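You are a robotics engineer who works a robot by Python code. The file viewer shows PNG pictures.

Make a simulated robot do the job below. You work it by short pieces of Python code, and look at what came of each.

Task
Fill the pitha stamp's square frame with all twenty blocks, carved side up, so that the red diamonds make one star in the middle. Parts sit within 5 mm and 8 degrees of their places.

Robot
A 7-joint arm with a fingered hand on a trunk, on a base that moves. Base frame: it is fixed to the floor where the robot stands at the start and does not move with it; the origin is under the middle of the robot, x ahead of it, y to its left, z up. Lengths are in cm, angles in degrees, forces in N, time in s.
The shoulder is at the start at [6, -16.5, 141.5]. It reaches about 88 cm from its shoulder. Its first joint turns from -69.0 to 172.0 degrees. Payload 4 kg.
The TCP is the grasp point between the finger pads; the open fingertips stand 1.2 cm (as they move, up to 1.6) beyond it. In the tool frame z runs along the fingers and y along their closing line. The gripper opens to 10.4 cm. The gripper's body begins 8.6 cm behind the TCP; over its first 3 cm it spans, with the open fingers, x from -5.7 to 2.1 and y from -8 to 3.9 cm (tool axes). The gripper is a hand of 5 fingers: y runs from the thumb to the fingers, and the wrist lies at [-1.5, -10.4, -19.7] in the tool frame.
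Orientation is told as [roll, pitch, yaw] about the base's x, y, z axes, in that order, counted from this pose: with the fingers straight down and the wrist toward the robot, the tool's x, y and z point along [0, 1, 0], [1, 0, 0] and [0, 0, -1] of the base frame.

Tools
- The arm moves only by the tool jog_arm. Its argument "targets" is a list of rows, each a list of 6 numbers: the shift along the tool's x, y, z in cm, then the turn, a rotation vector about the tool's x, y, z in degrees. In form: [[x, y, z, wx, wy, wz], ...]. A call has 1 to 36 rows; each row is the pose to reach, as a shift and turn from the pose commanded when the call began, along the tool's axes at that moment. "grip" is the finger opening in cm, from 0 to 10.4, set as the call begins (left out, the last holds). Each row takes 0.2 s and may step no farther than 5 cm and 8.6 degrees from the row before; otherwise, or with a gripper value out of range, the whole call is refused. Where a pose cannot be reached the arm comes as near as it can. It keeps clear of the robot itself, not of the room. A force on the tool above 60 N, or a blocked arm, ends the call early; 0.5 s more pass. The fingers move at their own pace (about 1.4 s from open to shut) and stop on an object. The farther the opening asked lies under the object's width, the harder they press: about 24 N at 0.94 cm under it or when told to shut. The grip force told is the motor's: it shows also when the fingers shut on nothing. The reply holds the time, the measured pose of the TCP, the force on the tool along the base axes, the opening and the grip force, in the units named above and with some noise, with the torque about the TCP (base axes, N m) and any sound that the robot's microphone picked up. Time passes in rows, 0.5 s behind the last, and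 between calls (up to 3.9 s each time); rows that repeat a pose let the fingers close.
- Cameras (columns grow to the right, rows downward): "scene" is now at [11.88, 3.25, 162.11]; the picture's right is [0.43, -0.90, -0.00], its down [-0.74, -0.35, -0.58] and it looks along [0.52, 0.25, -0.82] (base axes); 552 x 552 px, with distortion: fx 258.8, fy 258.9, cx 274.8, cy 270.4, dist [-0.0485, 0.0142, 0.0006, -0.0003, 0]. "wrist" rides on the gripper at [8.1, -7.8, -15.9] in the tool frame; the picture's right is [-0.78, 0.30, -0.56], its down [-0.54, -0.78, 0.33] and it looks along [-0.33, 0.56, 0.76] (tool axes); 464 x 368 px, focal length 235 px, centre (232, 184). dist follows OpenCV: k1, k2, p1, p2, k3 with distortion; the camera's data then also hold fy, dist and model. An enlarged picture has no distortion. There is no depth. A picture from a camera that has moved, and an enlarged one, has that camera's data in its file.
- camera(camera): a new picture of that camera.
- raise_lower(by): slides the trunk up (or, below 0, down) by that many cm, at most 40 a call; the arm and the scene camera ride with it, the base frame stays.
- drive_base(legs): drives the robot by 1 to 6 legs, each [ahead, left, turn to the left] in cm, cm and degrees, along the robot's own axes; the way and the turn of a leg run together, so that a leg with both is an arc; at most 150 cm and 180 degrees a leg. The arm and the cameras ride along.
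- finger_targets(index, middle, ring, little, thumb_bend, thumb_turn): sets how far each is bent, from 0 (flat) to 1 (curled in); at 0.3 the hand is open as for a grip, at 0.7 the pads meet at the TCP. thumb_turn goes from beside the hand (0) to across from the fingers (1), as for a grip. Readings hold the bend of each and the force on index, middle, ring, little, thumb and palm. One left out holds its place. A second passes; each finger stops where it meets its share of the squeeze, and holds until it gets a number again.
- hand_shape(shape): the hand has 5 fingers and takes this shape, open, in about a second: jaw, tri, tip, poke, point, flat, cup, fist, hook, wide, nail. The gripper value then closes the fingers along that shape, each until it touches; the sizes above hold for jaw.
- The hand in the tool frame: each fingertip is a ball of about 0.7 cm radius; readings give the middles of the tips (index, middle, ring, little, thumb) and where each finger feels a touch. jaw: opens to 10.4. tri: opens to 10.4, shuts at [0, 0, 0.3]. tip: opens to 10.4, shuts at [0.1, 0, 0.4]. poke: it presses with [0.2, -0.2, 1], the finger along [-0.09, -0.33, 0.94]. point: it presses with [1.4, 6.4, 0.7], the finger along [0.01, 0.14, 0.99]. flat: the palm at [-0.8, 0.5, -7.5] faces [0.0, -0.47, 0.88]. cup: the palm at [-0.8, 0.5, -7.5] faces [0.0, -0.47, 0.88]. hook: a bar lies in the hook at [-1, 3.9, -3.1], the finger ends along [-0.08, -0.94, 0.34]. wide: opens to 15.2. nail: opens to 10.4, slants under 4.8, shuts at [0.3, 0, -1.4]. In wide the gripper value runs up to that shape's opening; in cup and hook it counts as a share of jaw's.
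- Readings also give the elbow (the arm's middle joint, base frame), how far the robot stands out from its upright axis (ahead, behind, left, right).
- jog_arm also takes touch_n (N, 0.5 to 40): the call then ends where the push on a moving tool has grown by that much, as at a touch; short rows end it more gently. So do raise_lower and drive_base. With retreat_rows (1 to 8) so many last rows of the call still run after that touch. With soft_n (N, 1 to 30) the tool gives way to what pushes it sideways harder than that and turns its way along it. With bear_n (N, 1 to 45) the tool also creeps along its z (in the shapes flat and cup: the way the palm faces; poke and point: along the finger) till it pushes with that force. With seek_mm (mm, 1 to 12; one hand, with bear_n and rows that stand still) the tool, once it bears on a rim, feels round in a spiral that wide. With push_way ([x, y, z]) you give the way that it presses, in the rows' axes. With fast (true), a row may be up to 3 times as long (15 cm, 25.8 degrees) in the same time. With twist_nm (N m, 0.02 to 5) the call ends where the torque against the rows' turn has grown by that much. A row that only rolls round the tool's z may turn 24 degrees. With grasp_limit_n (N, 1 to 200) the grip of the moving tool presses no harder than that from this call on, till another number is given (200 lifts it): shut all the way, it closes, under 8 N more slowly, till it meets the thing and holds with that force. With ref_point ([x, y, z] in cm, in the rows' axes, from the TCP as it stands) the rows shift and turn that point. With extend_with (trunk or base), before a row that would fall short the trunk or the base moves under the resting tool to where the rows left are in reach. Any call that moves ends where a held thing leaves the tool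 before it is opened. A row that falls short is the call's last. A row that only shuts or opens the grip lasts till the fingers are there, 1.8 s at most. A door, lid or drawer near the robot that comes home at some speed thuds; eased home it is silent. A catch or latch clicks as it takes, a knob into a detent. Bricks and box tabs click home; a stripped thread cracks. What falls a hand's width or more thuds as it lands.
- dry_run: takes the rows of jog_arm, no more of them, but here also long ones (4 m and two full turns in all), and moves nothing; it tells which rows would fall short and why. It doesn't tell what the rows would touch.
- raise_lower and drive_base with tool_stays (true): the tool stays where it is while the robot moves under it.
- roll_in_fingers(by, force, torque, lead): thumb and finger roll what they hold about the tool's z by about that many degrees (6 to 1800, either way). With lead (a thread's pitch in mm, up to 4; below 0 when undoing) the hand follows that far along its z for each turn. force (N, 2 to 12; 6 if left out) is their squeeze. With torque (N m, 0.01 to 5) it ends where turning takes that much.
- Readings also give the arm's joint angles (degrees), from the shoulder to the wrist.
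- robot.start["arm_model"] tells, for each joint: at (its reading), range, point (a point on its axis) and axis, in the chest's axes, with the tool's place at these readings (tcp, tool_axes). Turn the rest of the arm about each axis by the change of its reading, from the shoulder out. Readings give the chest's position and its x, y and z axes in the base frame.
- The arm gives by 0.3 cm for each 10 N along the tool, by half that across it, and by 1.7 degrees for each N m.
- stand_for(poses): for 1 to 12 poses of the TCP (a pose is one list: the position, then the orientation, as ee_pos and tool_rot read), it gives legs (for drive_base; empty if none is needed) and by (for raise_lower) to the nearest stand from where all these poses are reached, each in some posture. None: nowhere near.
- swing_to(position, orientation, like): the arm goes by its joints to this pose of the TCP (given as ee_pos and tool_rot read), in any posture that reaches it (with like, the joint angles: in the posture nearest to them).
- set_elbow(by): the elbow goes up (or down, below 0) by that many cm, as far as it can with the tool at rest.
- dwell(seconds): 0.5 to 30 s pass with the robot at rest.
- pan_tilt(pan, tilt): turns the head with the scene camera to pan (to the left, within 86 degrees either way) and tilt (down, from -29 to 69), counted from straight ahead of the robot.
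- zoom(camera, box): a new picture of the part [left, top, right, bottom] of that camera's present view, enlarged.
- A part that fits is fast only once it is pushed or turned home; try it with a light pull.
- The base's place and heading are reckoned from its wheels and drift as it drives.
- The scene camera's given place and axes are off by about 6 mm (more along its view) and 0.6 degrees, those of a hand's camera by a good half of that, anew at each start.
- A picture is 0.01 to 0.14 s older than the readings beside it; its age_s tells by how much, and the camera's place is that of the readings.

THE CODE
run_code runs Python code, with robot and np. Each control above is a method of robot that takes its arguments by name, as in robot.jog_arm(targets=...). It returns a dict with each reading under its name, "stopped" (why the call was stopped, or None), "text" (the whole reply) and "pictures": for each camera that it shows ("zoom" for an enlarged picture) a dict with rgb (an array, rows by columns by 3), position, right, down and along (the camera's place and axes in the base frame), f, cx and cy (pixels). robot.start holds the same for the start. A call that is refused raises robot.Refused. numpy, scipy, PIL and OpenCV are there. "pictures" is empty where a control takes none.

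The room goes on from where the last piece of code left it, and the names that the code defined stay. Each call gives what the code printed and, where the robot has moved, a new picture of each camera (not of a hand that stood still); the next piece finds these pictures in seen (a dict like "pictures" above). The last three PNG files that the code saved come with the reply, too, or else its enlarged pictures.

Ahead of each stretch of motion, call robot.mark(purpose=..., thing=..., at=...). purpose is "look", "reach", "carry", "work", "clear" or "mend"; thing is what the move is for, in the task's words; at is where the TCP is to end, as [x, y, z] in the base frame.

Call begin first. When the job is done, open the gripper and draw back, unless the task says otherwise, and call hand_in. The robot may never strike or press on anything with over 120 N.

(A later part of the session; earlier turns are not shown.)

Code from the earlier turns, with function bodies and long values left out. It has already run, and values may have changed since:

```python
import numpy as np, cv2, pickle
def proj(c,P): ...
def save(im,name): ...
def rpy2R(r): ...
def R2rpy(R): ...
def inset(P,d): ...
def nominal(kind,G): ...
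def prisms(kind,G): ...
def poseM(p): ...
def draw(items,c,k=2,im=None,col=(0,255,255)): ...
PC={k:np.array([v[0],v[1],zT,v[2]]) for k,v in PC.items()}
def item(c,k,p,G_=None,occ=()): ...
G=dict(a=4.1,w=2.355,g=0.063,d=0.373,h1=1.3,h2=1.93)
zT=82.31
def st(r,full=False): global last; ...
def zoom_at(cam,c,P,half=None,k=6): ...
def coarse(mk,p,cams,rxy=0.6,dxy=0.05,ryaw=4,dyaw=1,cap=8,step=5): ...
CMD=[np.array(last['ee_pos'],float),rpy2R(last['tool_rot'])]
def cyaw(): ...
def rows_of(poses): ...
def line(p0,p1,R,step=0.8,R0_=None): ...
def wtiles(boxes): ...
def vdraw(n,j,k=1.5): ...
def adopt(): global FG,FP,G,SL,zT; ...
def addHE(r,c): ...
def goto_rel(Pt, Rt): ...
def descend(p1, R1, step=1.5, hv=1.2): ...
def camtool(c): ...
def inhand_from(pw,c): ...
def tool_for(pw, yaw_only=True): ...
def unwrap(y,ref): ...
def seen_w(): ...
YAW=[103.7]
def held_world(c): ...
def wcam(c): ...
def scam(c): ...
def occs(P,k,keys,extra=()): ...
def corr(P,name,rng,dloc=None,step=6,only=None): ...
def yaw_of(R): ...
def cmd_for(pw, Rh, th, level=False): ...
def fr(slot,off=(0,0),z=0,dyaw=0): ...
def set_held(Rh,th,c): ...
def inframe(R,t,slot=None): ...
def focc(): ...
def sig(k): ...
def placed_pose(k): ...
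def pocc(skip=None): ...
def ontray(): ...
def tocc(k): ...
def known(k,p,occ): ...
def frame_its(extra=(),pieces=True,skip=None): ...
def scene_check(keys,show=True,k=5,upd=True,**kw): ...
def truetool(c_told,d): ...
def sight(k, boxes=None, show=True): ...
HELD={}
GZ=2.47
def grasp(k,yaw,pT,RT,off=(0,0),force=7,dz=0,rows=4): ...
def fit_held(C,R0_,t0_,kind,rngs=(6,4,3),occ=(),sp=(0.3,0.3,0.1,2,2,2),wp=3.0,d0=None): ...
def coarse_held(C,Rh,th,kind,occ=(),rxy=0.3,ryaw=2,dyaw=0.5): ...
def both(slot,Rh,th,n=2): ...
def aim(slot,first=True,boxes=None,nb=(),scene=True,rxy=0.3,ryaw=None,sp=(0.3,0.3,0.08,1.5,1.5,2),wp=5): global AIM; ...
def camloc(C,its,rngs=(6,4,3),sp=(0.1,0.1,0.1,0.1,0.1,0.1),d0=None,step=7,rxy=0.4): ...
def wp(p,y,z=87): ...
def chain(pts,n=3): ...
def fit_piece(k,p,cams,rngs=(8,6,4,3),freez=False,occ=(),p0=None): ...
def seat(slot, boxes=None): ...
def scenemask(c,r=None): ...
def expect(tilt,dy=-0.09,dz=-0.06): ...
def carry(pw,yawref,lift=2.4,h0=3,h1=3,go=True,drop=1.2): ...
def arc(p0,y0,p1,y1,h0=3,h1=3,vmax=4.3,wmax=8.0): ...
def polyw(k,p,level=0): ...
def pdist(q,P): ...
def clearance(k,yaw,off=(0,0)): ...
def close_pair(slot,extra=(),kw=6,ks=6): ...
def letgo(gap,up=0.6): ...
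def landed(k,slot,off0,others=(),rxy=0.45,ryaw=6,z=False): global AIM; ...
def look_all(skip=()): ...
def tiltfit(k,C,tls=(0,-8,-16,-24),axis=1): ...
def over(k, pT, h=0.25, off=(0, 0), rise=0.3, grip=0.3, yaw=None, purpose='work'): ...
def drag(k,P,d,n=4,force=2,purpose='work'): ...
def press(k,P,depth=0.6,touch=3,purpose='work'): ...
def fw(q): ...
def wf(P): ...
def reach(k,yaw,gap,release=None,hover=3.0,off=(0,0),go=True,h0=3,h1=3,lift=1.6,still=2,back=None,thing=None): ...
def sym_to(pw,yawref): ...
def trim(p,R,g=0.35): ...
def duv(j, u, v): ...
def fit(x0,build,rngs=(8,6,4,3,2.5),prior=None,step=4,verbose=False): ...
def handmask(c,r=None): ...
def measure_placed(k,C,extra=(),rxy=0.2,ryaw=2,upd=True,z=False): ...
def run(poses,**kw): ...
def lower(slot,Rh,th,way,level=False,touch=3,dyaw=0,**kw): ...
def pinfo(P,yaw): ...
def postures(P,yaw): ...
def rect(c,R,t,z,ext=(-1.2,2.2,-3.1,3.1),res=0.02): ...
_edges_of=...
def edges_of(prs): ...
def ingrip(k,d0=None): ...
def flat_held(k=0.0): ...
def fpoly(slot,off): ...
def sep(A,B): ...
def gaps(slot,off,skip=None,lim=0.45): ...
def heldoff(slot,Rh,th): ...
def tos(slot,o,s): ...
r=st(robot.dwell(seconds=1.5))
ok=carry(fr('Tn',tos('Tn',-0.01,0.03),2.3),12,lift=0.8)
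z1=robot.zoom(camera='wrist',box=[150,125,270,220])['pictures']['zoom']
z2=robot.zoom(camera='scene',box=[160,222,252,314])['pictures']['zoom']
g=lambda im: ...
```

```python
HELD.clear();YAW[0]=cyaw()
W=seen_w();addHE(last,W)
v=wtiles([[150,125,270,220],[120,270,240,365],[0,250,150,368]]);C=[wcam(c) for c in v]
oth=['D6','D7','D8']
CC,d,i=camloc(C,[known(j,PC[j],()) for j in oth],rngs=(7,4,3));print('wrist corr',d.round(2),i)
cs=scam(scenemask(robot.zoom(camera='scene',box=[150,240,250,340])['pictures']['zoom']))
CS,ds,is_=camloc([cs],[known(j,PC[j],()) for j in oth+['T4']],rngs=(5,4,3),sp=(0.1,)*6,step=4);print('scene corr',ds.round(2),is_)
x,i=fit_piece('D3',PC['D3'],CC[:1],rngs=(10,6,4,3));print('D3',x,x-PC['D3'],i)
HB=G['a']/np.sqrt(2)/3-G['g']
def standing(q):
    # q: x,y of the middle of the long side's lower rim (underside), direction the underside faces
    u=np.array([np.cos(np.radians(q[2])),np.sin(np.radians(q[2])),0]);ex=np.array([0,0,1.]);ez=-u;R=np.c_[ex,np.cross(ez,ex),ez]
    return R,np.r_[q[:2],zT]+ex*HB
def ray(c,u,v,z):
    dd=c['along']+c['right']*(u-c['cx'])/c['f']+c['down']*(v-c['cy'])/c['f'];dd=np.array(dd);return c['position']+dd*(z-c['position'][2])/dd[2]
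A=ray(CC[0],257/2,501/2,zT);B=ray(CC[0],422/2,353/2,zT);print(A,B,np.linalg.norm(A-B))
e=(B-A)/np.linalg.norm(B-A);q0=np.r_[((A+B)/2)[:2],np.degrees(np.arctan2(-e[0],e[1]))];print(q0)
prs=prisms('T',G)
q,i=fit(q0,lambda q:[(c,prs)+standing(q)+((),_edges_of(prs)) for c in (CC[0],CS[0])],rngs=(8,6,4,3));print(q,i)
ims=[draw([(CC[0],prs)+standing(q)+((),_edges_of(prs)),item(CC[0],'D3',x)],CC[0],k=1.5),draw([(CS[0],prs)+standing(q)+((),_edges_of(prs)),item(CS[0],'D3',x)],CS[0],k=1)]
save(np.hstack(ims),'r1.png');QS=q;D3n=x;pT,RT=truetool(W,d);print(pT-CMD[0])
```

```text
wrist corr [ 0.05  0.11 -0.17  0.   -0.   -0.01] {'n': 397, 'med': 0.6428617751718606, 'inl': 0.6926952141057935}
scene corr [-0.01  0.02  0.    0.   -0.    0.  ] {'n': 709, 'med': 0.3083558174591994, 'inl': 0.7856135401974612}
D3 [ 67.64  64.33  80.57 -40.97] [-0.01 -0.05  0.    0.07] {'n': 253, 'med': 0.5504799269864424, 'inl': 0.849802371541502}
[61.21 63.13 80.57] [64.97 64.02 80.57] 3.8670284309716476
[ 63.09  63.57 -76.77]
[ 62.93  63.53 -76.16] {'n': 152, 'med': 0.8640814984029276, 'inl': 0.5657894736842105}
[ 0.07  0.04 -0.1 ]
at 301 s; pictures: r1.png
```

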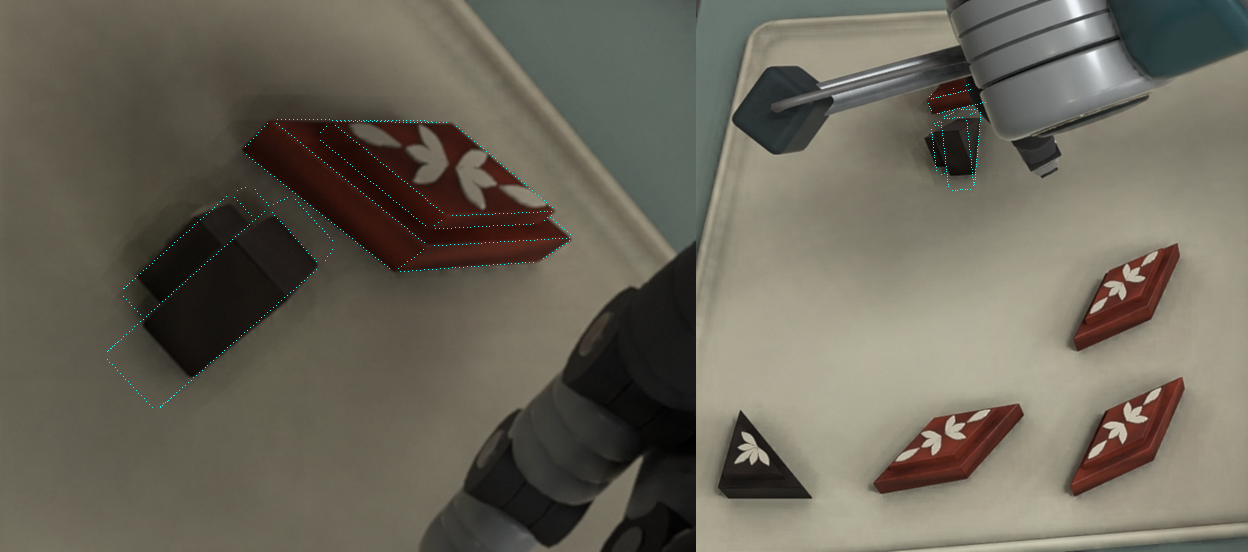

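```python
Bp=inset(nominal('T',G),G['g'])
def standing(q):
    # q: x,y of the right-angle corner on the underside, direction the underside faces
    u=np.array([np.cos(np.radians(q[2])),np.sin(np.radians(q[2])),0]);e=np.array([-u[1],u[0],0]);up=np.array([0,0,1.])
    ex=-(e+up)/np.sqrt(2);ez=-u;R=np.c_[ex,np.cross(ez,ex),ez]
    return R,np.r_[q[:2],zT+0.03]-ex*Bp[0,0]
q0=np.r_[A[:2],-76.5]
q,i=fit(q0,lambda q:[(c,prs)+standing(q)+((),_edges_of(prs)) for c in (CC[0],CS[0])],rngs=(8,6,4,3));print(q,i)
ims=[draw([(CC[0],prs)+standing(q)+((),_edges_of(prs)),item(CC[0],'D3',x)],CC[0],k=1.5),draw([(CS[0],prs)+standing(q)+((),_edges_of(prs)),item(CS[0],'D3',x)],CS[0],k=1)]
save(np.hstack(ims),'r1.png');QS=q;print(polyw('D3',PC['D3']))
for yw in (-60,-45,-30,-15,0,15,60,105,150,170): print(yw,pinfo([62,62,83.1],yw))
```

```text
[ 61.13  63.1  -76.63] {'n': 166, 'med': 0.3477698767098948, 'inl': 0.9156626506024096}
[[70.45 61.94]
 [68.66 65.55]
 [64.84 66.83]
 [66.63 63.23]]
-60  | q6<0 n16 m19 q[76, -4, -108, 38, 70, -96, 140] ez 104-119 | q6>0 n13 m19 q[76, -4, -108, 38, -110, 96, -40] ez 104-119
-45  | q6<0 n16 m23 q[82, 0, -119, 52, 74, -88, 136] ez 101-122 | q6>0 n13 m23 q[82, 0, -119, 52, -106, 88, -44] ez 101-122
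-30  | q6<0 n17 m28 q[79, 6, -111, 62, 59, -87, 128] ez 98-124 | q6>0 n13 m28 q[79, 6, -111, 62, -121, 87, -52] ez 98-124
-15  | q6<0 n16 m34 q[81, 11, -113, 71, 54, -80, 121] ez 96-124 | q6>0 n12 m34 q[81, 11, -113, 71, -126, 80, -59] ez 96-124
0  | q6<0 n16 m38 q[76, 17, -105, 77, 43, -77, 108] ez 95-125 | q6>0 n12 m32 q[82, 15, -115, 77, -131, 72, -67] ez 95-125
15  | q6<0 n17 m44 q[71, 23, -96, 82, 35, -71, 92] ez 94-126 | q6>0 n12 m29 q[84, 19, -117, 82, -135, 63, -77] ez 94-126
60  | q6<0 n17 m55 q[66, 32, -88, 82, 50, -44, 36] ez 94-126 | q6>0 n11 m36 q[80, 30, -111, 82, -126, 34, -131] ez 95-126
105  | q6<0 n19 m51 q[69, 28, -89, 62, 106, -46, -51] ez 98-124 | q6>0 n17 m46 q[75, 27, -100, 62, -63, 41, 126] ez 98-124
150  | q6<0 n28 m10 q[75, 2, -118, 12, 150, -83, -116] ez 111-114 | q6>0 n26 m10 q[76, 1, -127, 12, -20, 83, 63] ez 111-114
170 none
at 301 s; pictures: r1.png
```

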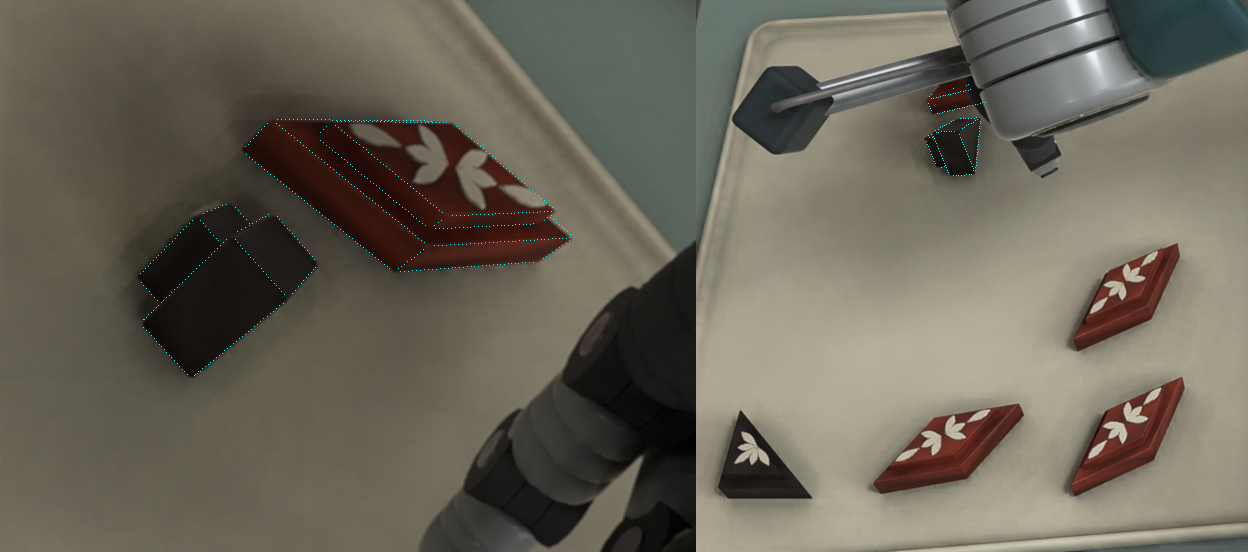

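```python
PC['D3']=D3n
u=np.array([np.cos(np.radians(QS[2])),np.sin(np.radians(QS[2])),0]);e=np.array([-u[1],u[0],0]);up=np.array([0,0,1.]);A3=np.r_[QS[:2],zT]
yw=QS[2]+90;Rp_=rpy2R([0,0,yw]);tipo=np.array([0.05,0.95,0.43]);corr_=CMD[0]-pT
def tcp(s,h): return A3+0.95*e+s*u+h*up-Rp_@tipo+corr_
p0=CMD[0].copy();pa=tcp(-3.5,2.1)
ps=arc(p0,cyaw(),pa+[0,0,3.6],yw,0.5,1.0,vmax=3)+line(pa+[0,0,3.6],pa,Rp_,1.2)
n0=len(ps)
push=[(tcp(-3.1,2.1),Rp_)]
for a in np.radians(np.arange(0,45,7.)): push.append((tcp(-2.7*np.cos(a)+2.1*np.sin(a),2.7*np.sin(a)+2.1*np.cos(a)),Rp_))
push.append((push[-1][0]+[0,0,0.5],Rp_))
r=robot.dry_run(targets=rows_of(ps+push));print(r['text'].split('\n')[0],len(ps),len(push),pa)
if 'every row' in r['text']:
    robot.mark(purpose='mend',thing='triangle block',at=push[-1][0].tolist())
    r=run(ps+push);YAW[0]=yw
    W=seen_w();uv=proj(wcam(W),A3+1.3*e+1.3*u+up)[0];z1=robot.zoom(camera='wrist',box=[uv[0]-80,uv[1]-64,uv[0]+80,uv[1]+64])['pictures']['zoom']
    z2=robot.zoom(camera='scene',box=[160,222,252,314])['pictures']['zoom'];save(np.hstack([cv2.resize(g(z1['rgb']),None,fx=1.5,fy=1.5),g(z2['rgb'])]),'r1.png')
```

```text
every row is in reach 8 9 [60.26 66.41 83.2 ]
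t304.7 stop: None pos [61.14, 63.47, 84.9] rot [0.2, -0.1, 13.2] F [-0.3, 0.9, 0.3] gap 0.02 grip 6.1 ff [0.0, 0.0, 0.0, 0.0, 0.1, 0.1]
at 305 s; pictures: scene, wrist, r1.png
```

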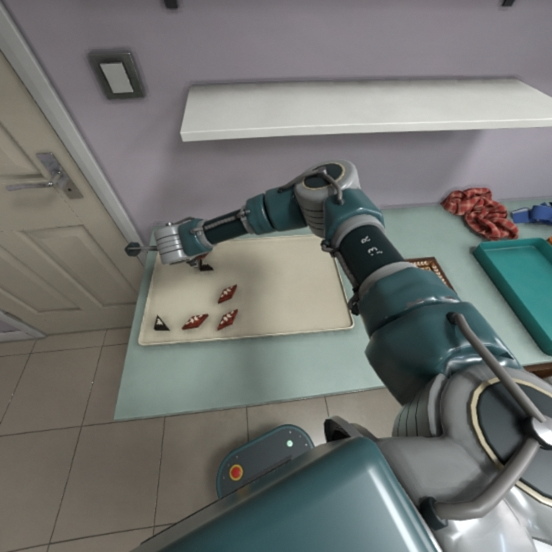

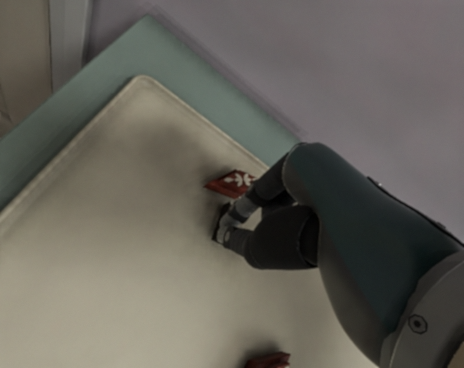

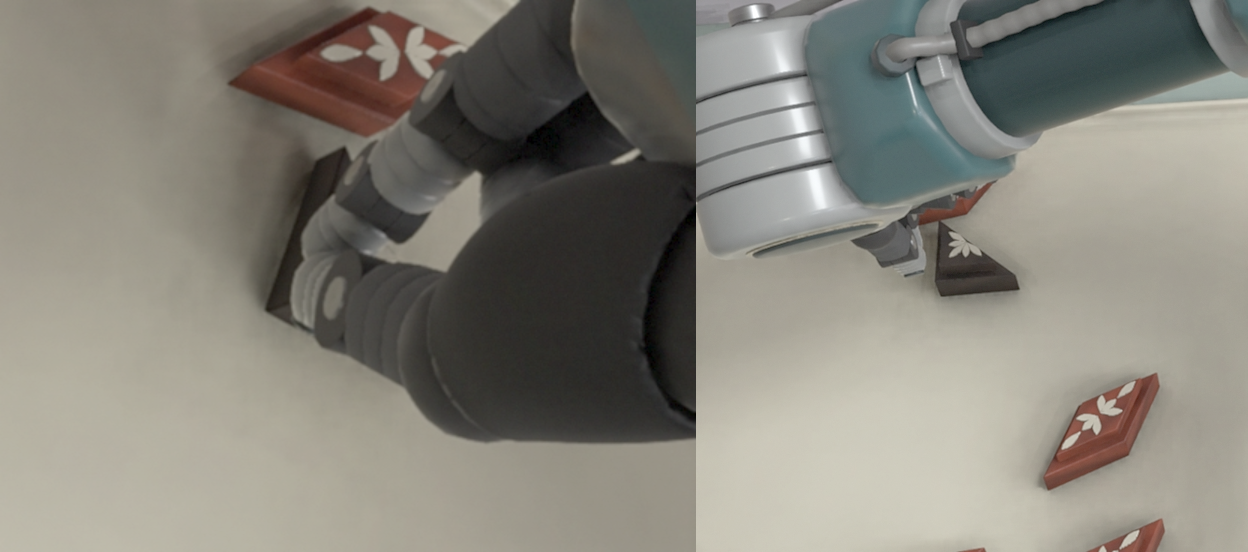

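```python
cs=scam(scenemask(robot.zoom(camera='scene',box=[150,240,250,340])['pictures']['zoom']))
CS,ds,is_=camloc([cs],[known(j,PC[j],()) for j in ['D6','D7','D8','T4']],rngs=(5,4,3),sp=(0.1,)*6,step=4)
p=np.r_[(A3+(e+u)*4.03/3)[:2],zT,148.4]
q,s=coarse(lambda c,p:item(c,'T1',p),p,CS,rxy=0.6,dxy=0.05,ryaw=8,dyaw=1);x,i=fit_piece('T1',q,CS,rngs=(4,3,2.5));print(p,x,i);PC['T1']=x
y=unwrap(PC['T1'][3]+180,0)
# hover, opening on the way
p1=np.r_[PC['T1'][:2],zT+GZ+3]+rpy2R([0,0,y])@np.array([-0.02,-0.35,0]);ps=arc(CMD[0].copy(),cyaw(),p1,y,1.5,1)
r=robot.dry_run(targets=rows_of(ps+[(p1-[0,0,3],ps[-1][1])]));print(len(ps),r['text'].split('\n')[0])
if i['inl']>0.6 and 'every row' in r['text']:
    robot.mark(purpose='reach',thing='triangle block',at=p1.tolist());r=run(ps,grip=3.0);YAW[0]=y;print(last['joint angles'])
    pT,RT,v,d=sight('T1');clearance('T1',y,(0,-0.35))
```

```text
[ 62.74  62.1   80.57 148.4 ] [ 62.87  61.97  80.57 149.73] {'n': 105, 'med': 0.2875612736220598, 'inl': 0.8857142857142857}
9 every row is in reach
t307.0 stop: None pos [62.46, 62.14, 86.14] rot [0.2, 0.0, -30.5] F [-0.3, -0.1, -1.4] gap 3.02 grip 0.1 ff [0.0, 0.1, 0.0, 0.0, 0.1, 0.0]
[78.8, 8.4, -104.0, 63.8, 55.3, -91.7, 125.7]
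corr [ 0.02 -0.04 -0.02  0.   -0.01 -0.02] inl 0.70 T1 [ 62.87  61.94  80.57 150.06] moved [ 0.   -0.03  0.    0.33] n 222 inl 0.71 true-cmd [ 0.03 -0.18 -0.05] [ 0.16  0.1  -0.31]
tip clearance {0: (3.09, 'D3'), 4: (5.37, 'D3')}
at 307 s; pictures: scene, wrist, r1.png
```

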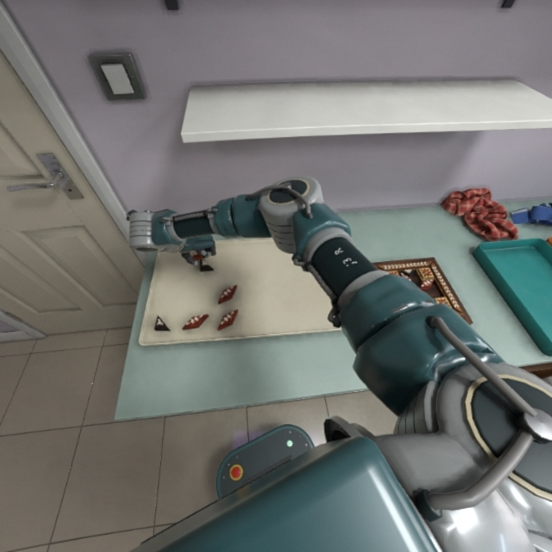

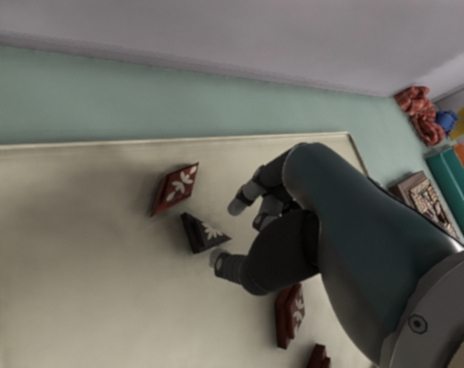

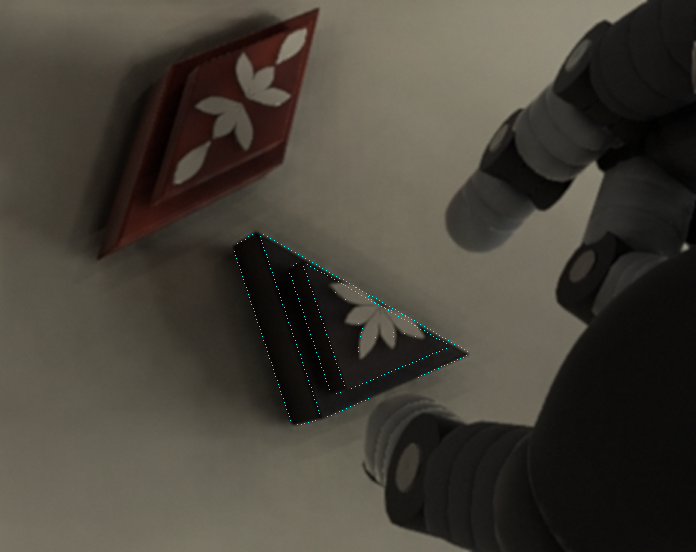

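```python
y=unwrap(PC['T1'][3]+180,0);trim(pT,RT)
ok=grasp('T1',y,pT,RT,off=(0.0,-0.33),force=6)
ingrip('T1')
for o in [(-0.02,0.03),(0.03,0.1),(0.08,0.18)]: print(o,gaps('Tr',tos('Tr',*o)))
carry(fr('Tr',tos('Tr',-0.02,0.03),2.3),-75,go=False)
```

```text
t308.0 stop: None pos [62.62, 62.23, 83.17] rot [0.1, 0.1, -30.0] F [-1.0, -0.1, -0.3] gap 3.02 grip 0.1 ff [0.0, 0.0, 0.1, 0.0, 0.1, 0.0]
t309.6 stop: None pos [62.61, 62.22, 83.2] rot [0.2, 0.1, -30.0] F [0.0, -0.4, 0.8] gap 1.3 grip 2.9 ff [3.8, 0.0, 0.1, 0.1, 3.4, 0.0]
tips [0.02, 1.36, 0.53] [-0.75, -0.45, -5.42] [0.03, -1.72, 0.29] touch [[-0.02, 0.81, 0.49], None, None, None, [-0.16, -1.04, 0.39]]
corr [ 0.06 -0.05  0.06 -0.   -0.01  0.  ] 0.76 piece [62.65 62.05 80.81] vs tray [-0.22  0.1   0.25] dyaw 3.4 tilt [1.  1.7] in tool [-0.07  0.12  2.47] {'n': 307, 'med': 0.5004857633929167, 'inl': 0.752442996742671}
(-0.02, 0.03) {'Br': 0.135, 'Sfr': 0.174, 'Snr': 0.188, 'D6': 0.063}
(0.03, 0.1) {'Br': 0.085, 'Sfr': 0.104, 'Snr': 0.258, 'D6': 0.048}
(0.08, 0.18) {'Br': 0.035, 'Sfr': 0.024, 'Snr': 0.338, 'D6': 0.026}
31 rows every row is in reach [64.51 -6.28 86.  ] [  1.    -1.69 -78.35]
at 310 s; pictures: scene, wrist, r1.png
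```

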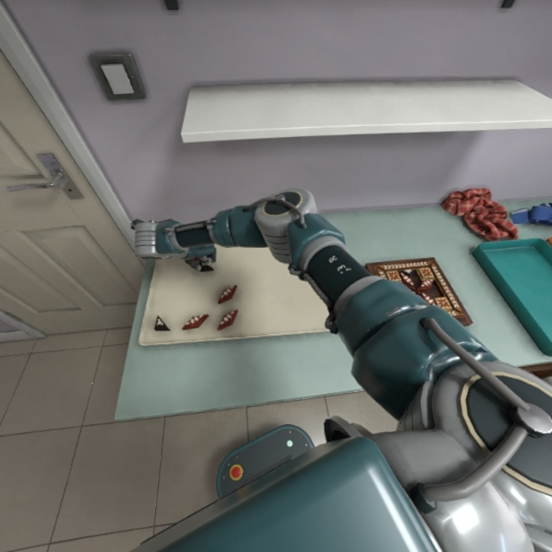

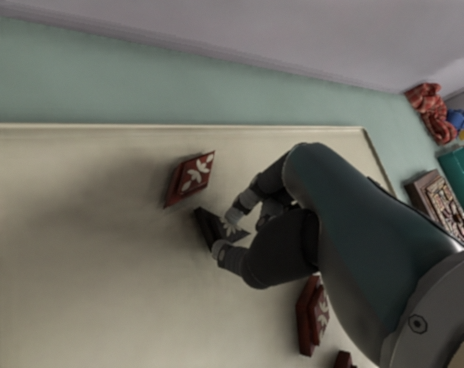

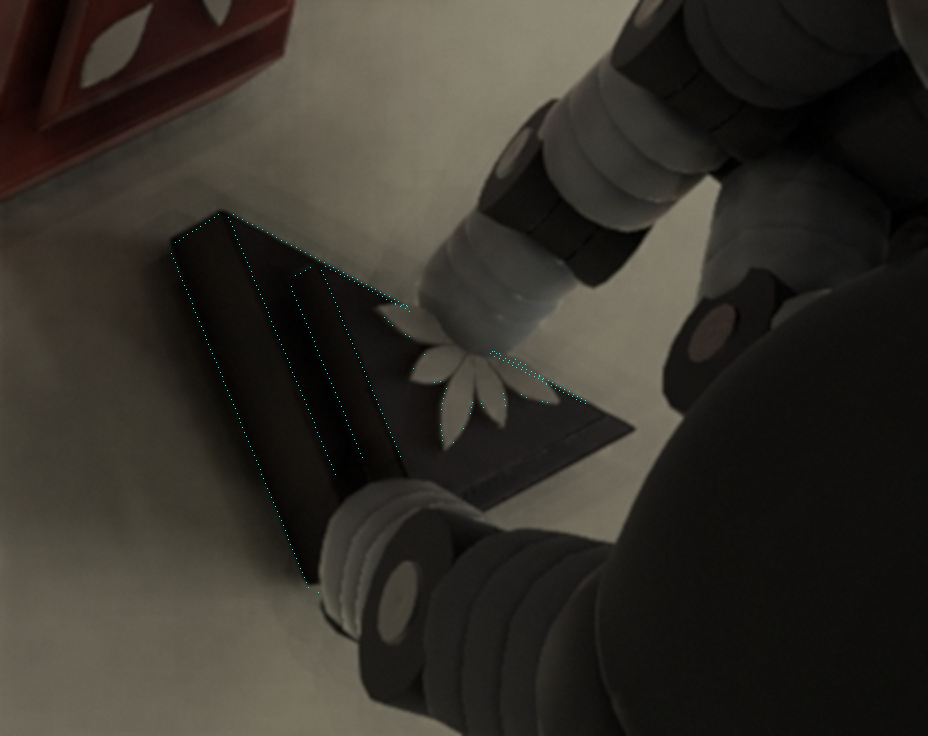

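```python
robot.mark(purpose='mend',thing='triangle block',at=CMD[0].tolist())
r=run([(CMD[0].copy(),CMD[1])]*2,grip=2.7);HELD.clear()
PC['T1']=PC['T1']+[-0.05,0.0,0,3.0]
def sight2(k,rxy=0.3,ryaw=5):
    W=seen_w();addHE(last,W);v=wtiles([[172,180,288,272]])+wtiles([[0,0,300,238],[0,130,300,368],[200,200,400,358]]);C=[wcam(c) for c in v]
    ho=[(prisms(k[0],G),)+poseM(PC[k])];oth=[j for j in ontray() if j!=k and np.linalg.norm(PC[j][:2]-PC[k][:2])<25]
    CC,d,i=camloc(C,[known(j,PC[j],ho) for j in oth],rngs=(7,4,3))
    cs=scam(scenemask(zoom_at('scene',robot.camera(camera='scene')['pictures']['scene'],PC[k][:3]+[-3,-3,0],k=6)))
    q,s=coarse(lambda c,p:item(c,k,p),PC[k],CC[:1],rxy=rxy,dxy=0.02,ryaw=ryaw,dyaw=0.75);x,i2=fit_piece(k,q,CC[:1],rngs=(4,3,2.5))
    xz,i3=fit_piece(k,x,CC[:1],rngs=(4,3,2.5),freez=True)
    p,R=truetool(W,d);print('corr',d.round(2),'%.2f'%i['inl'],i['n'],k,x,i2,'free z',xz,'tool',p,R2rpy(R),'true-cmd',(p-CMD[0]).round(2),'in tool',(R.T@(x[:3]-p)).round(2))
    PC[k]=x;save(np.hstack([draw([item(CC[0],k,x)],CC[0],k=1.5),draw([item(cs,k,x)],cs,k=1)]),'r1.png');return p,R
pT,RT=sight2('T1');print(last['fingertips'])
```

```text
t311.3 stop: None pos [62.61, 62.22, 83.18] rot [0.2, 0.1, -30.0] F [0.5, -0.8, 0.2] gap 2.8 grip 0.1 ff [0.1, 0.1, 0.0, 0.1, 0.0, 0.0]
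corr [ 0.1  -0.1  -0.09  0.01 -0.02 -0.02] 0.77 405 T1 [ 62.76  61.95  80.57 154.34] {'n': 273, 'med': 0.6880828560834965, 'inl': 0.6923076923076923} free z [ 62.74  62.04  80.71 153.92] tool [62.62 62.11 83.11] [  0.15   0.18 -30.04] true-cmd [ 0.05 -0.12  0.04] in tool [-0.08  0.21  2.54]
[[-0.02, 2.14, 0.39], [-1.02, -0.36, -4.78], [-2.45, -0.64, -5.6], [-3.56, -0.78, -6.19], [-0.02, -2.05, 0.32]]
at 311 s; pictures: scene, wrist, r1.png
```

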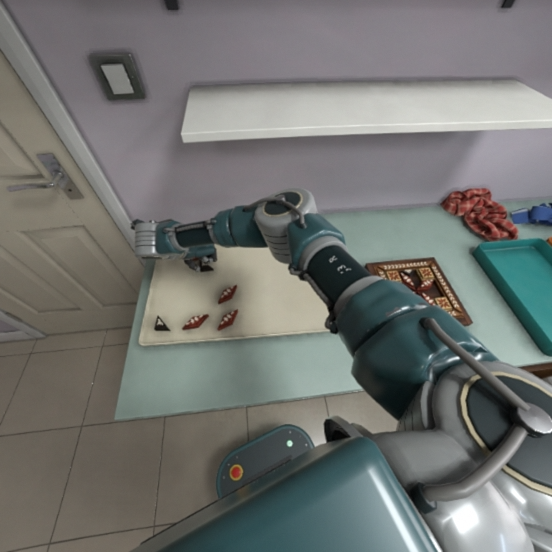

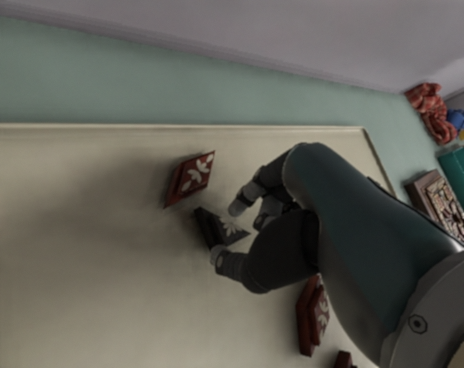

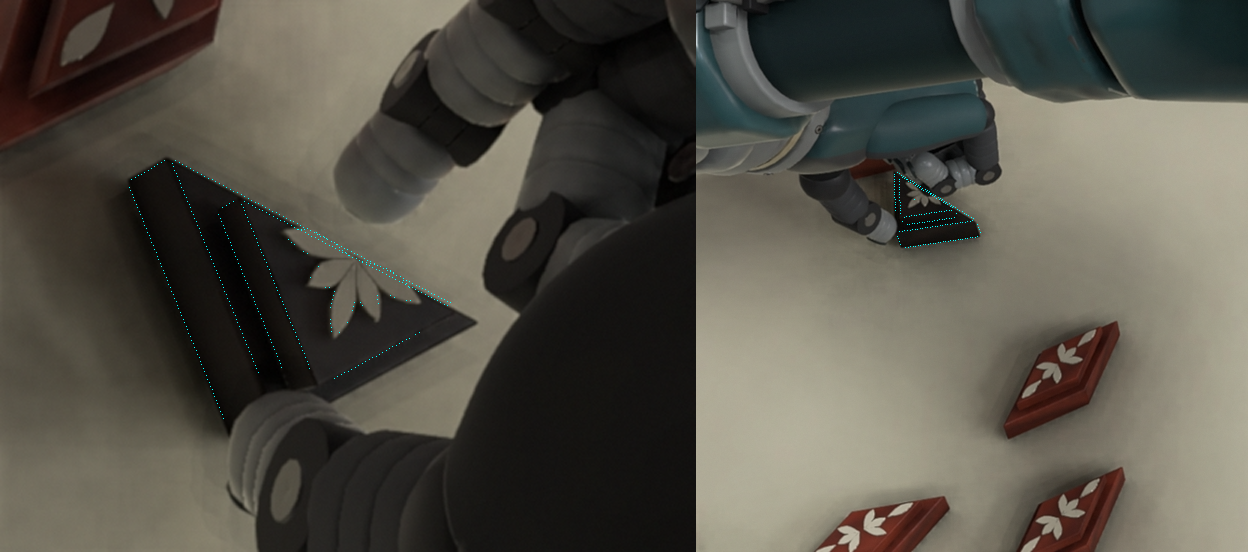

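```python
y=unwrap(PC['T1'][3]-0.2+180,0);Rg=rpy2R([0,0,y]);Pg=np.r_[PC['T1'][:2],zT+GZ-0.04]+Rg@np.array([-0.04,-0.3,0])
p1=CMD[0]+Pg-pT;R1=rpy2R([0,0,cyaw()+unwrap(y-R2rpy(RT)[2],0)]);print(Rg.T@(p1-CMD[0]))
robot.mark(purpose='mend',thing='triangle block',at=Pg.tolist())
r=run([(p1,R1)]);YAW[0]=y
pT,RT=sight2('T1',rxy=0.1,ryaw=1.5)
```

```text
[-0.12 -0.1   0.11]
t312.0 stop: None pos [62.45, 62.04, 83.01] rot [-0.1, -0.2, -25.6] F [0.7, -0.2, -0.1] gap 2.79 grip 0.0 ff [0.0, 0.1, 0.0, 0.0, 0.0, 0.1]
corr [ 0.12  0.11 -0.05  0.02 -0.02 -0.02] 0.81 398 T1 [ 62.78  61.94  80.57 154.09] {'n': 291, 'med': 0.6400265075246147, 'inl': 0.7079037800687286} free z [ 62.78  61.97  80.61 154.11] tool [62.54 61.91 82.94] [ -0.06  -0.25 -25.77] true-cmd [ 0.12 -0.25 -0.01] in tool [0.14 0.19 2.38]
at 312 s; pictures: scene, wrist, r1.png
```

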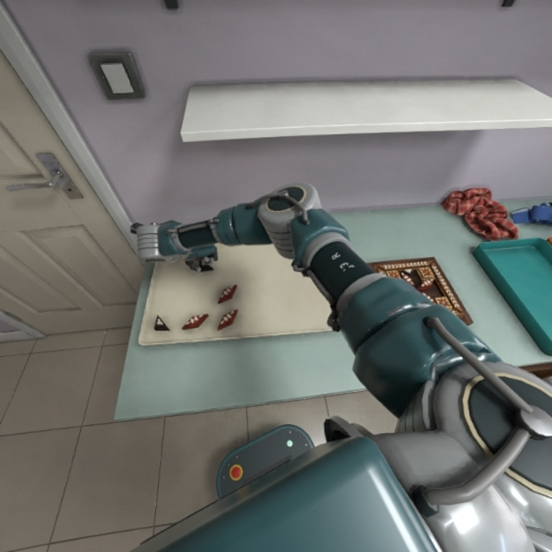

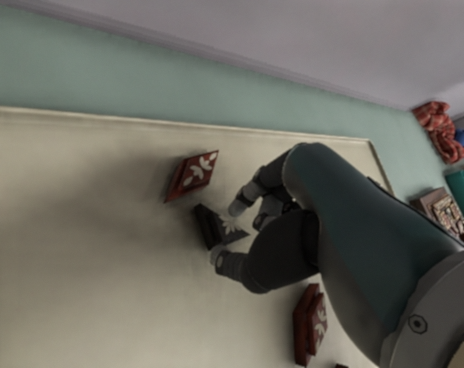

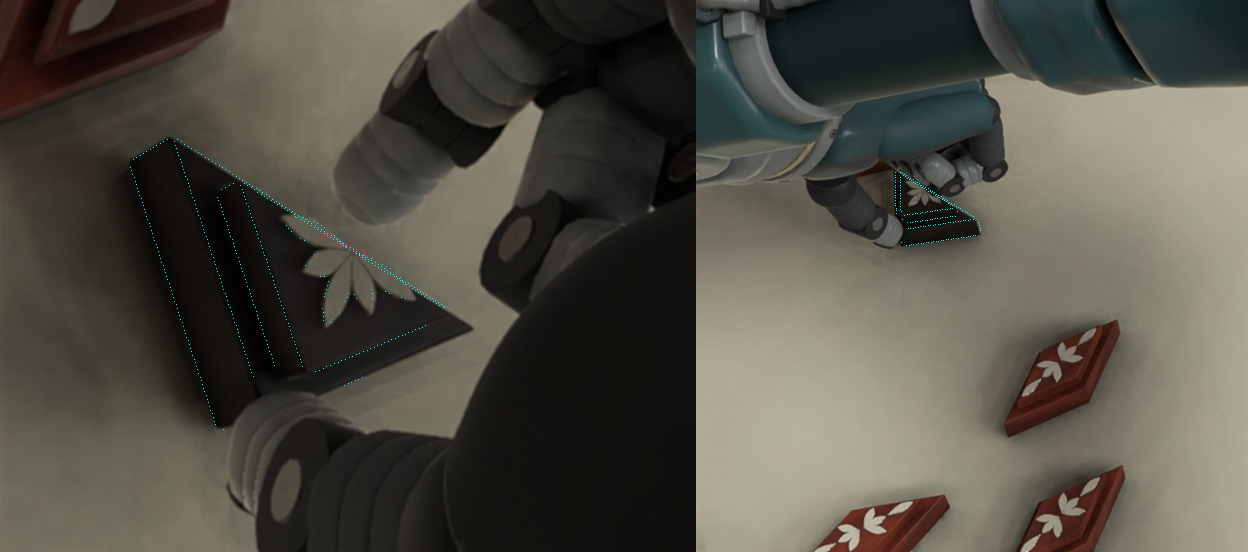

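```python
p1=CMD[0]+CMD[1]@np.array([0.085,-0.03,-0.05]);robot.mark(purpose='mend',thing='triangle block',at=p1.tolist())
r=run([(p1,CMD[1])]*5,grip=0,grasp_limit_n=6);print(r['fingertips'][0],r['fingertips'][4],r['touch'])
Rg=rpy2R([0,0,y]);Pg=np.r_[PC['T1'][:2],zT+2.44]+Rg@np.array([-0.05,-0.25,0]);HELD.clear();HELD['k']='T1';Rp,tp=poseM(PC['T1']);HELD['R']=Rg.T@Rp;HELD['t']=Rg.T@(tp-Pg)
ingrip('T1')
```

```text
t313.5 stop: None pos [62.46, 62.15, 83.1] rot [-0.1, -0.1, -25.6] F [-0.6, -0.7, 0.1] gap 1.69 grip 3.1 ff [3.5, 0.1, 0.1, 0.0, 3.4, 0.1]
[-0.05, 1.63, 0.43] [-0.04, -1.44, 0.27] [[-0.05, 1.1, 0.45], None, None, None, [0.08, -0.88, 0.29]]
corr [ 0.01 -0.15  0.02 -0.   -0.01 -0.  ] 0.85 piece [62.92 61.88 80.57] vs tray [ 0.14 -0.06  0.  ] dyaw -1.0 tilt [-0.4  1.2] in tool [0.06 0.4  2.45] {'n': 305, 'med': 0.47572780880399645, 'inl': 0.8032786885245902}
at 313 s; pictures: scene, wrist, r1.png
```

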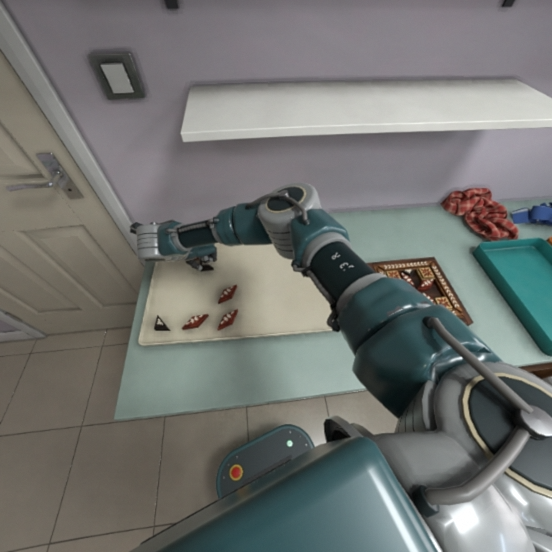

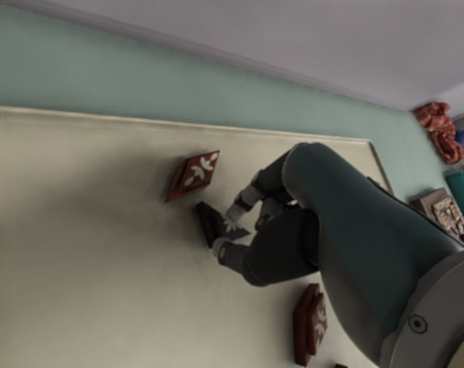

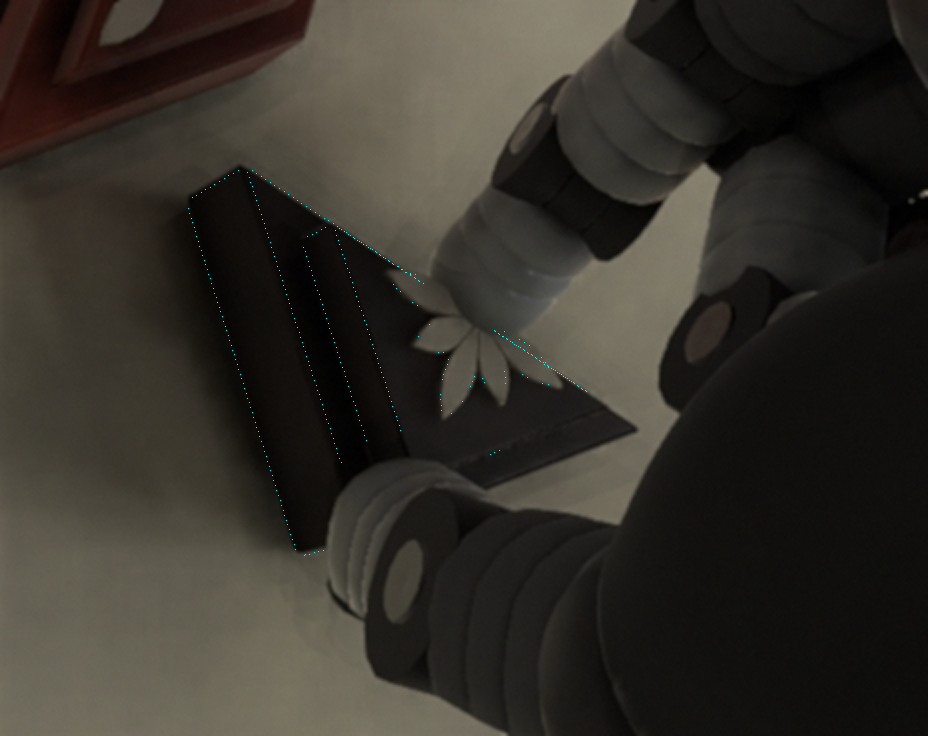

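```python
r=run([(CMD[0].copy(),CMD[1])]*3,grip=0,grasp_limit_n=6);print(r['fingertips'][0],r['fingertips'][4],r['touch']);print([l for l in r['text'].split('\n') if ':' not in l])
ingrip('T1')
```

```text
t314.2 stop: None pos [62.47, 62.15, 83.11] rot [-0.1, -0.1, -25.6] F [-0.2, -0.3, 0.3] gap 1.9 grip 3.1 ff [2.4, 0.1, 0.0, 0.1, 2.4, 0.1]
[0.03, 1.49, 0.32] [-0.04, -1.44, 0.27] [[0.01, 1.02, 0.3], None, None, None, [0.12, -0.98, 0.26]]
[]
corr [ 0.01 -0.15  0.01 -0.   -0.01 -0.  ] 0.85 piece [62.94 61.9  80.58] vs tray [ 0.15 -0.04  0.01] dyaw -1.8 tilt [-0.7  0.9] in tool [0.09 0.4  2.44] {'n': 312, 'med': 0.49916979882547763, 'inl': 0.782051282051282}
at 314 s; pictures: scene, wrist, r1.png
```

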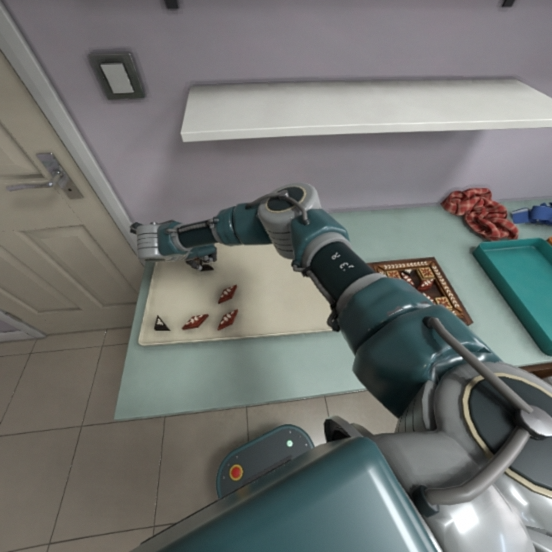

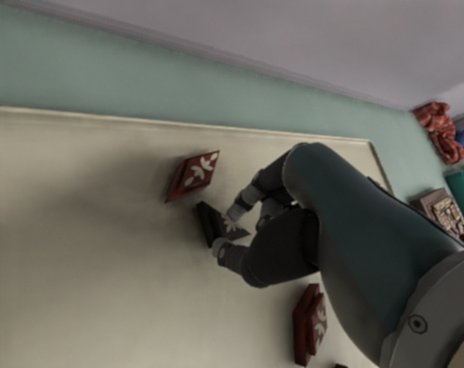

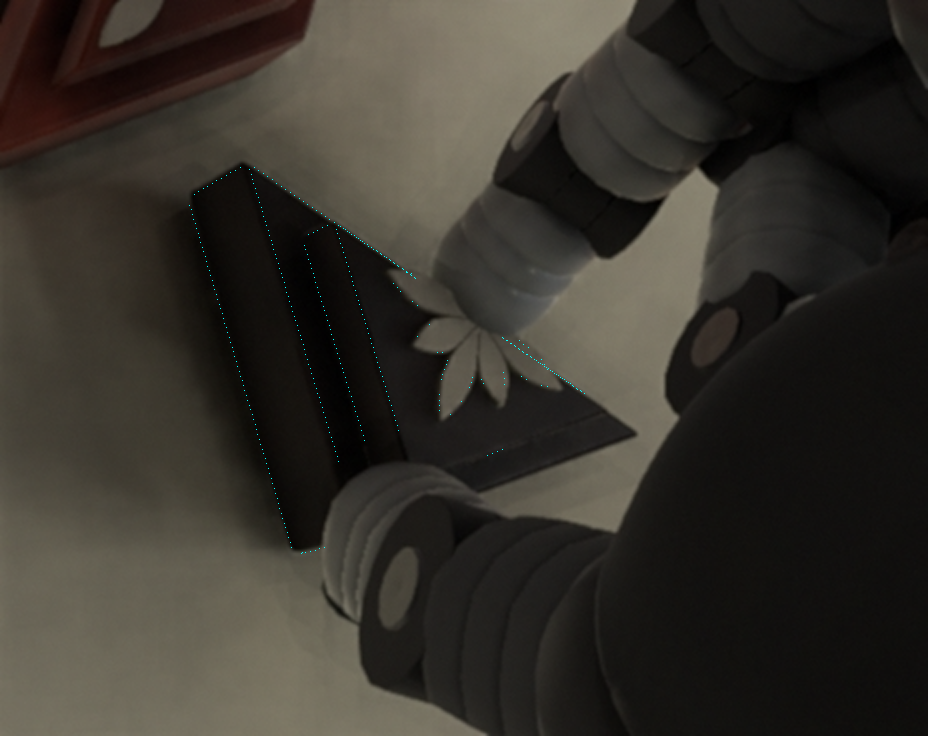

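```python
WC=np.array([0.128,0.27,0])
def wedge_pose(k,thumb_hyp=False):
    Rp,tp=poseM(PC[k]);y=PC[k][3]+22.5+(0 if thumb_hyp else 180);y=unwrap(y,60);Rg=rpy2R([0,0,y])
    Pg=tp+Rp@WC+[0,0,GZ]+Rg@np.array([0,0.05,0]);off=(Rg.T@(Pg-tp))[:2];return y,Rg,Pg,off
# tool pose from the known in-hand pose of the piece
PC['T1']=np.array([62.94,61.9,zT,PC['T1'][3]-1.8]);Rp,tp=poseM(PC['T1']);RT=rpy2R([0,0,cyaw()+0.3]);pT=tp-RT@HELD['t']
y,Rg,Pg,off=wedge_pose('T1');p1=CMD[0]+Pg-pT;p1[2]=CMD[0][2];R1=rpy2R([0,0,y]);print(y,off,Rg.T@(p1-CMD[0]))
robot.mark(purpose='mend',thing='triangle block',at=Pg.tolist())
p0=CMD[0].copy();ps=[(p0,CMD[1])]*2+[(p0+(p1-p0)*(i+1)/3,rpy2R([0,0,cyaw()+(y-cyaw())*(i+1)/3])) for i in range(3)]
r=run(ps,grip=3.2);YAW[0]=y;HELD.clear()
pT,RT=sight2('T1',rxy=0.2,ryaw=3);y2,Rg,Pg,off=wedge_pose('T1');print(y2,Rg.T@(Pg-pT))
```

```text
-5.212981745182901 [-0.2  -0.17] [-0.26  0.23  0.  ]
t316.5 stop: None pos [62.71, 61.93, 83.06] rot [-0.1, -0.4, -5.3] F [-0.5, 0.0, -0.1] gap 3.18 grip 0.0 ff [0.0, 0.0, 0.0, 0.0, 0.1, 0.0]
corr [ 0.14 -0.09 -0.09  0.01 -0.01 -0.  ] 0.80 318 T1 [ 62.92  61.89  80.57 153.17] {'n': 299, 'med': 0.552505174761216, 'inl': 0.6722408026755853} free z [ 62.88  61.95  80.69 153.02] tool [62.72 61.79 83.  ] [-0.11 -0.44 -5.11] true-cmd [ 0.08 -0.18 -0.01] in tool [0.12 0.17 2.43]
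-4.328581096655853 [-0.09  0.02 -0.04]
at 317 s; pictures: scene, wrist, r1.png
```

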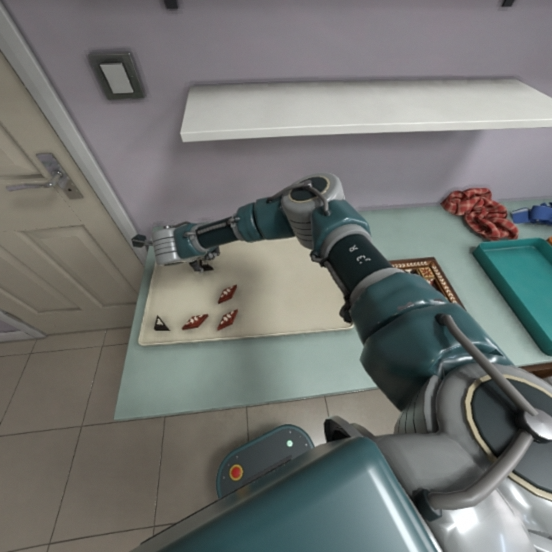

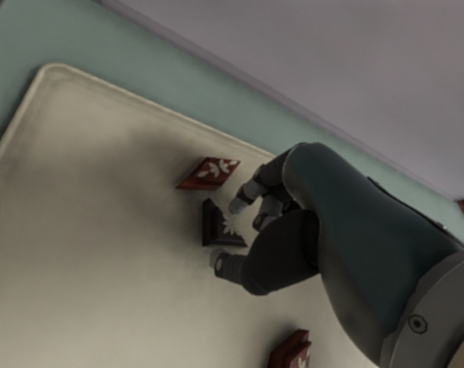

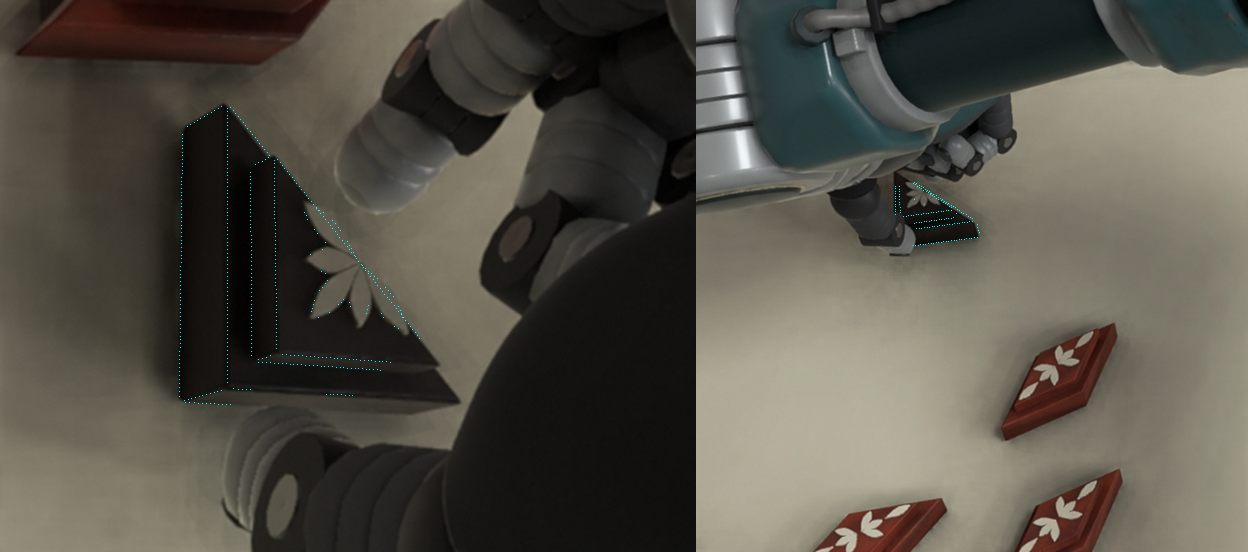

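```python
p1=CMD[0]+CMD[1]@np.array([-0.04,0.0,0.0]);R1=rpy2R([0,0,cyaw()+0.7]);robot.mark(purpose='mend',thing='triangle block',at=p1.tolist())
r=run([(p1,R1)]*5,grip=0,grasp_limit_n=6);print(r['fingertips'][0],r['fingertips'][4],r['touch'])
HELD.clear();HELD['k']='T1';Rp,tp=poseM(PC['T1']);HELD['R']=Rg.T@Rp;HELD['t']=Rg.T@(tp-Pg)+[0,0,-0.03];print(HELD['t'])
ingrip('T1')
```

```text
t318.0 stop: None pos [62.77, 61.79, 83.12] rot [0.1, -0.2, -4.8] F [-0.3, 0.2, 0.1] gap 1.36 grip 5.5 ff [4.3, 0.0, 0.0, 0.0, 4.3, 0.0]
[0.08, 1.26, 0.38] [0.0, -1.28, 0.32] [[0.23, 0.89, 0.45], None, None, None, [0.23, -0.8, 0.3]]
[0.2  0.17 2.44]
corr [-0.   -0.02 -0.17  0.01 -0.    0.  ] 0.78 piece [62.92 62.02 80.67] vs tray [-0.    0.13  0.1 ] dyaw -0.5 tilt [-0.1  1.2] in tool [0.32 0.15 2.38] {'n': 313, 'med': 0.43527726342740347, 'inl': 0.7476038338658147}
at 318 s; pictures: scene, wrist, r1.png
```

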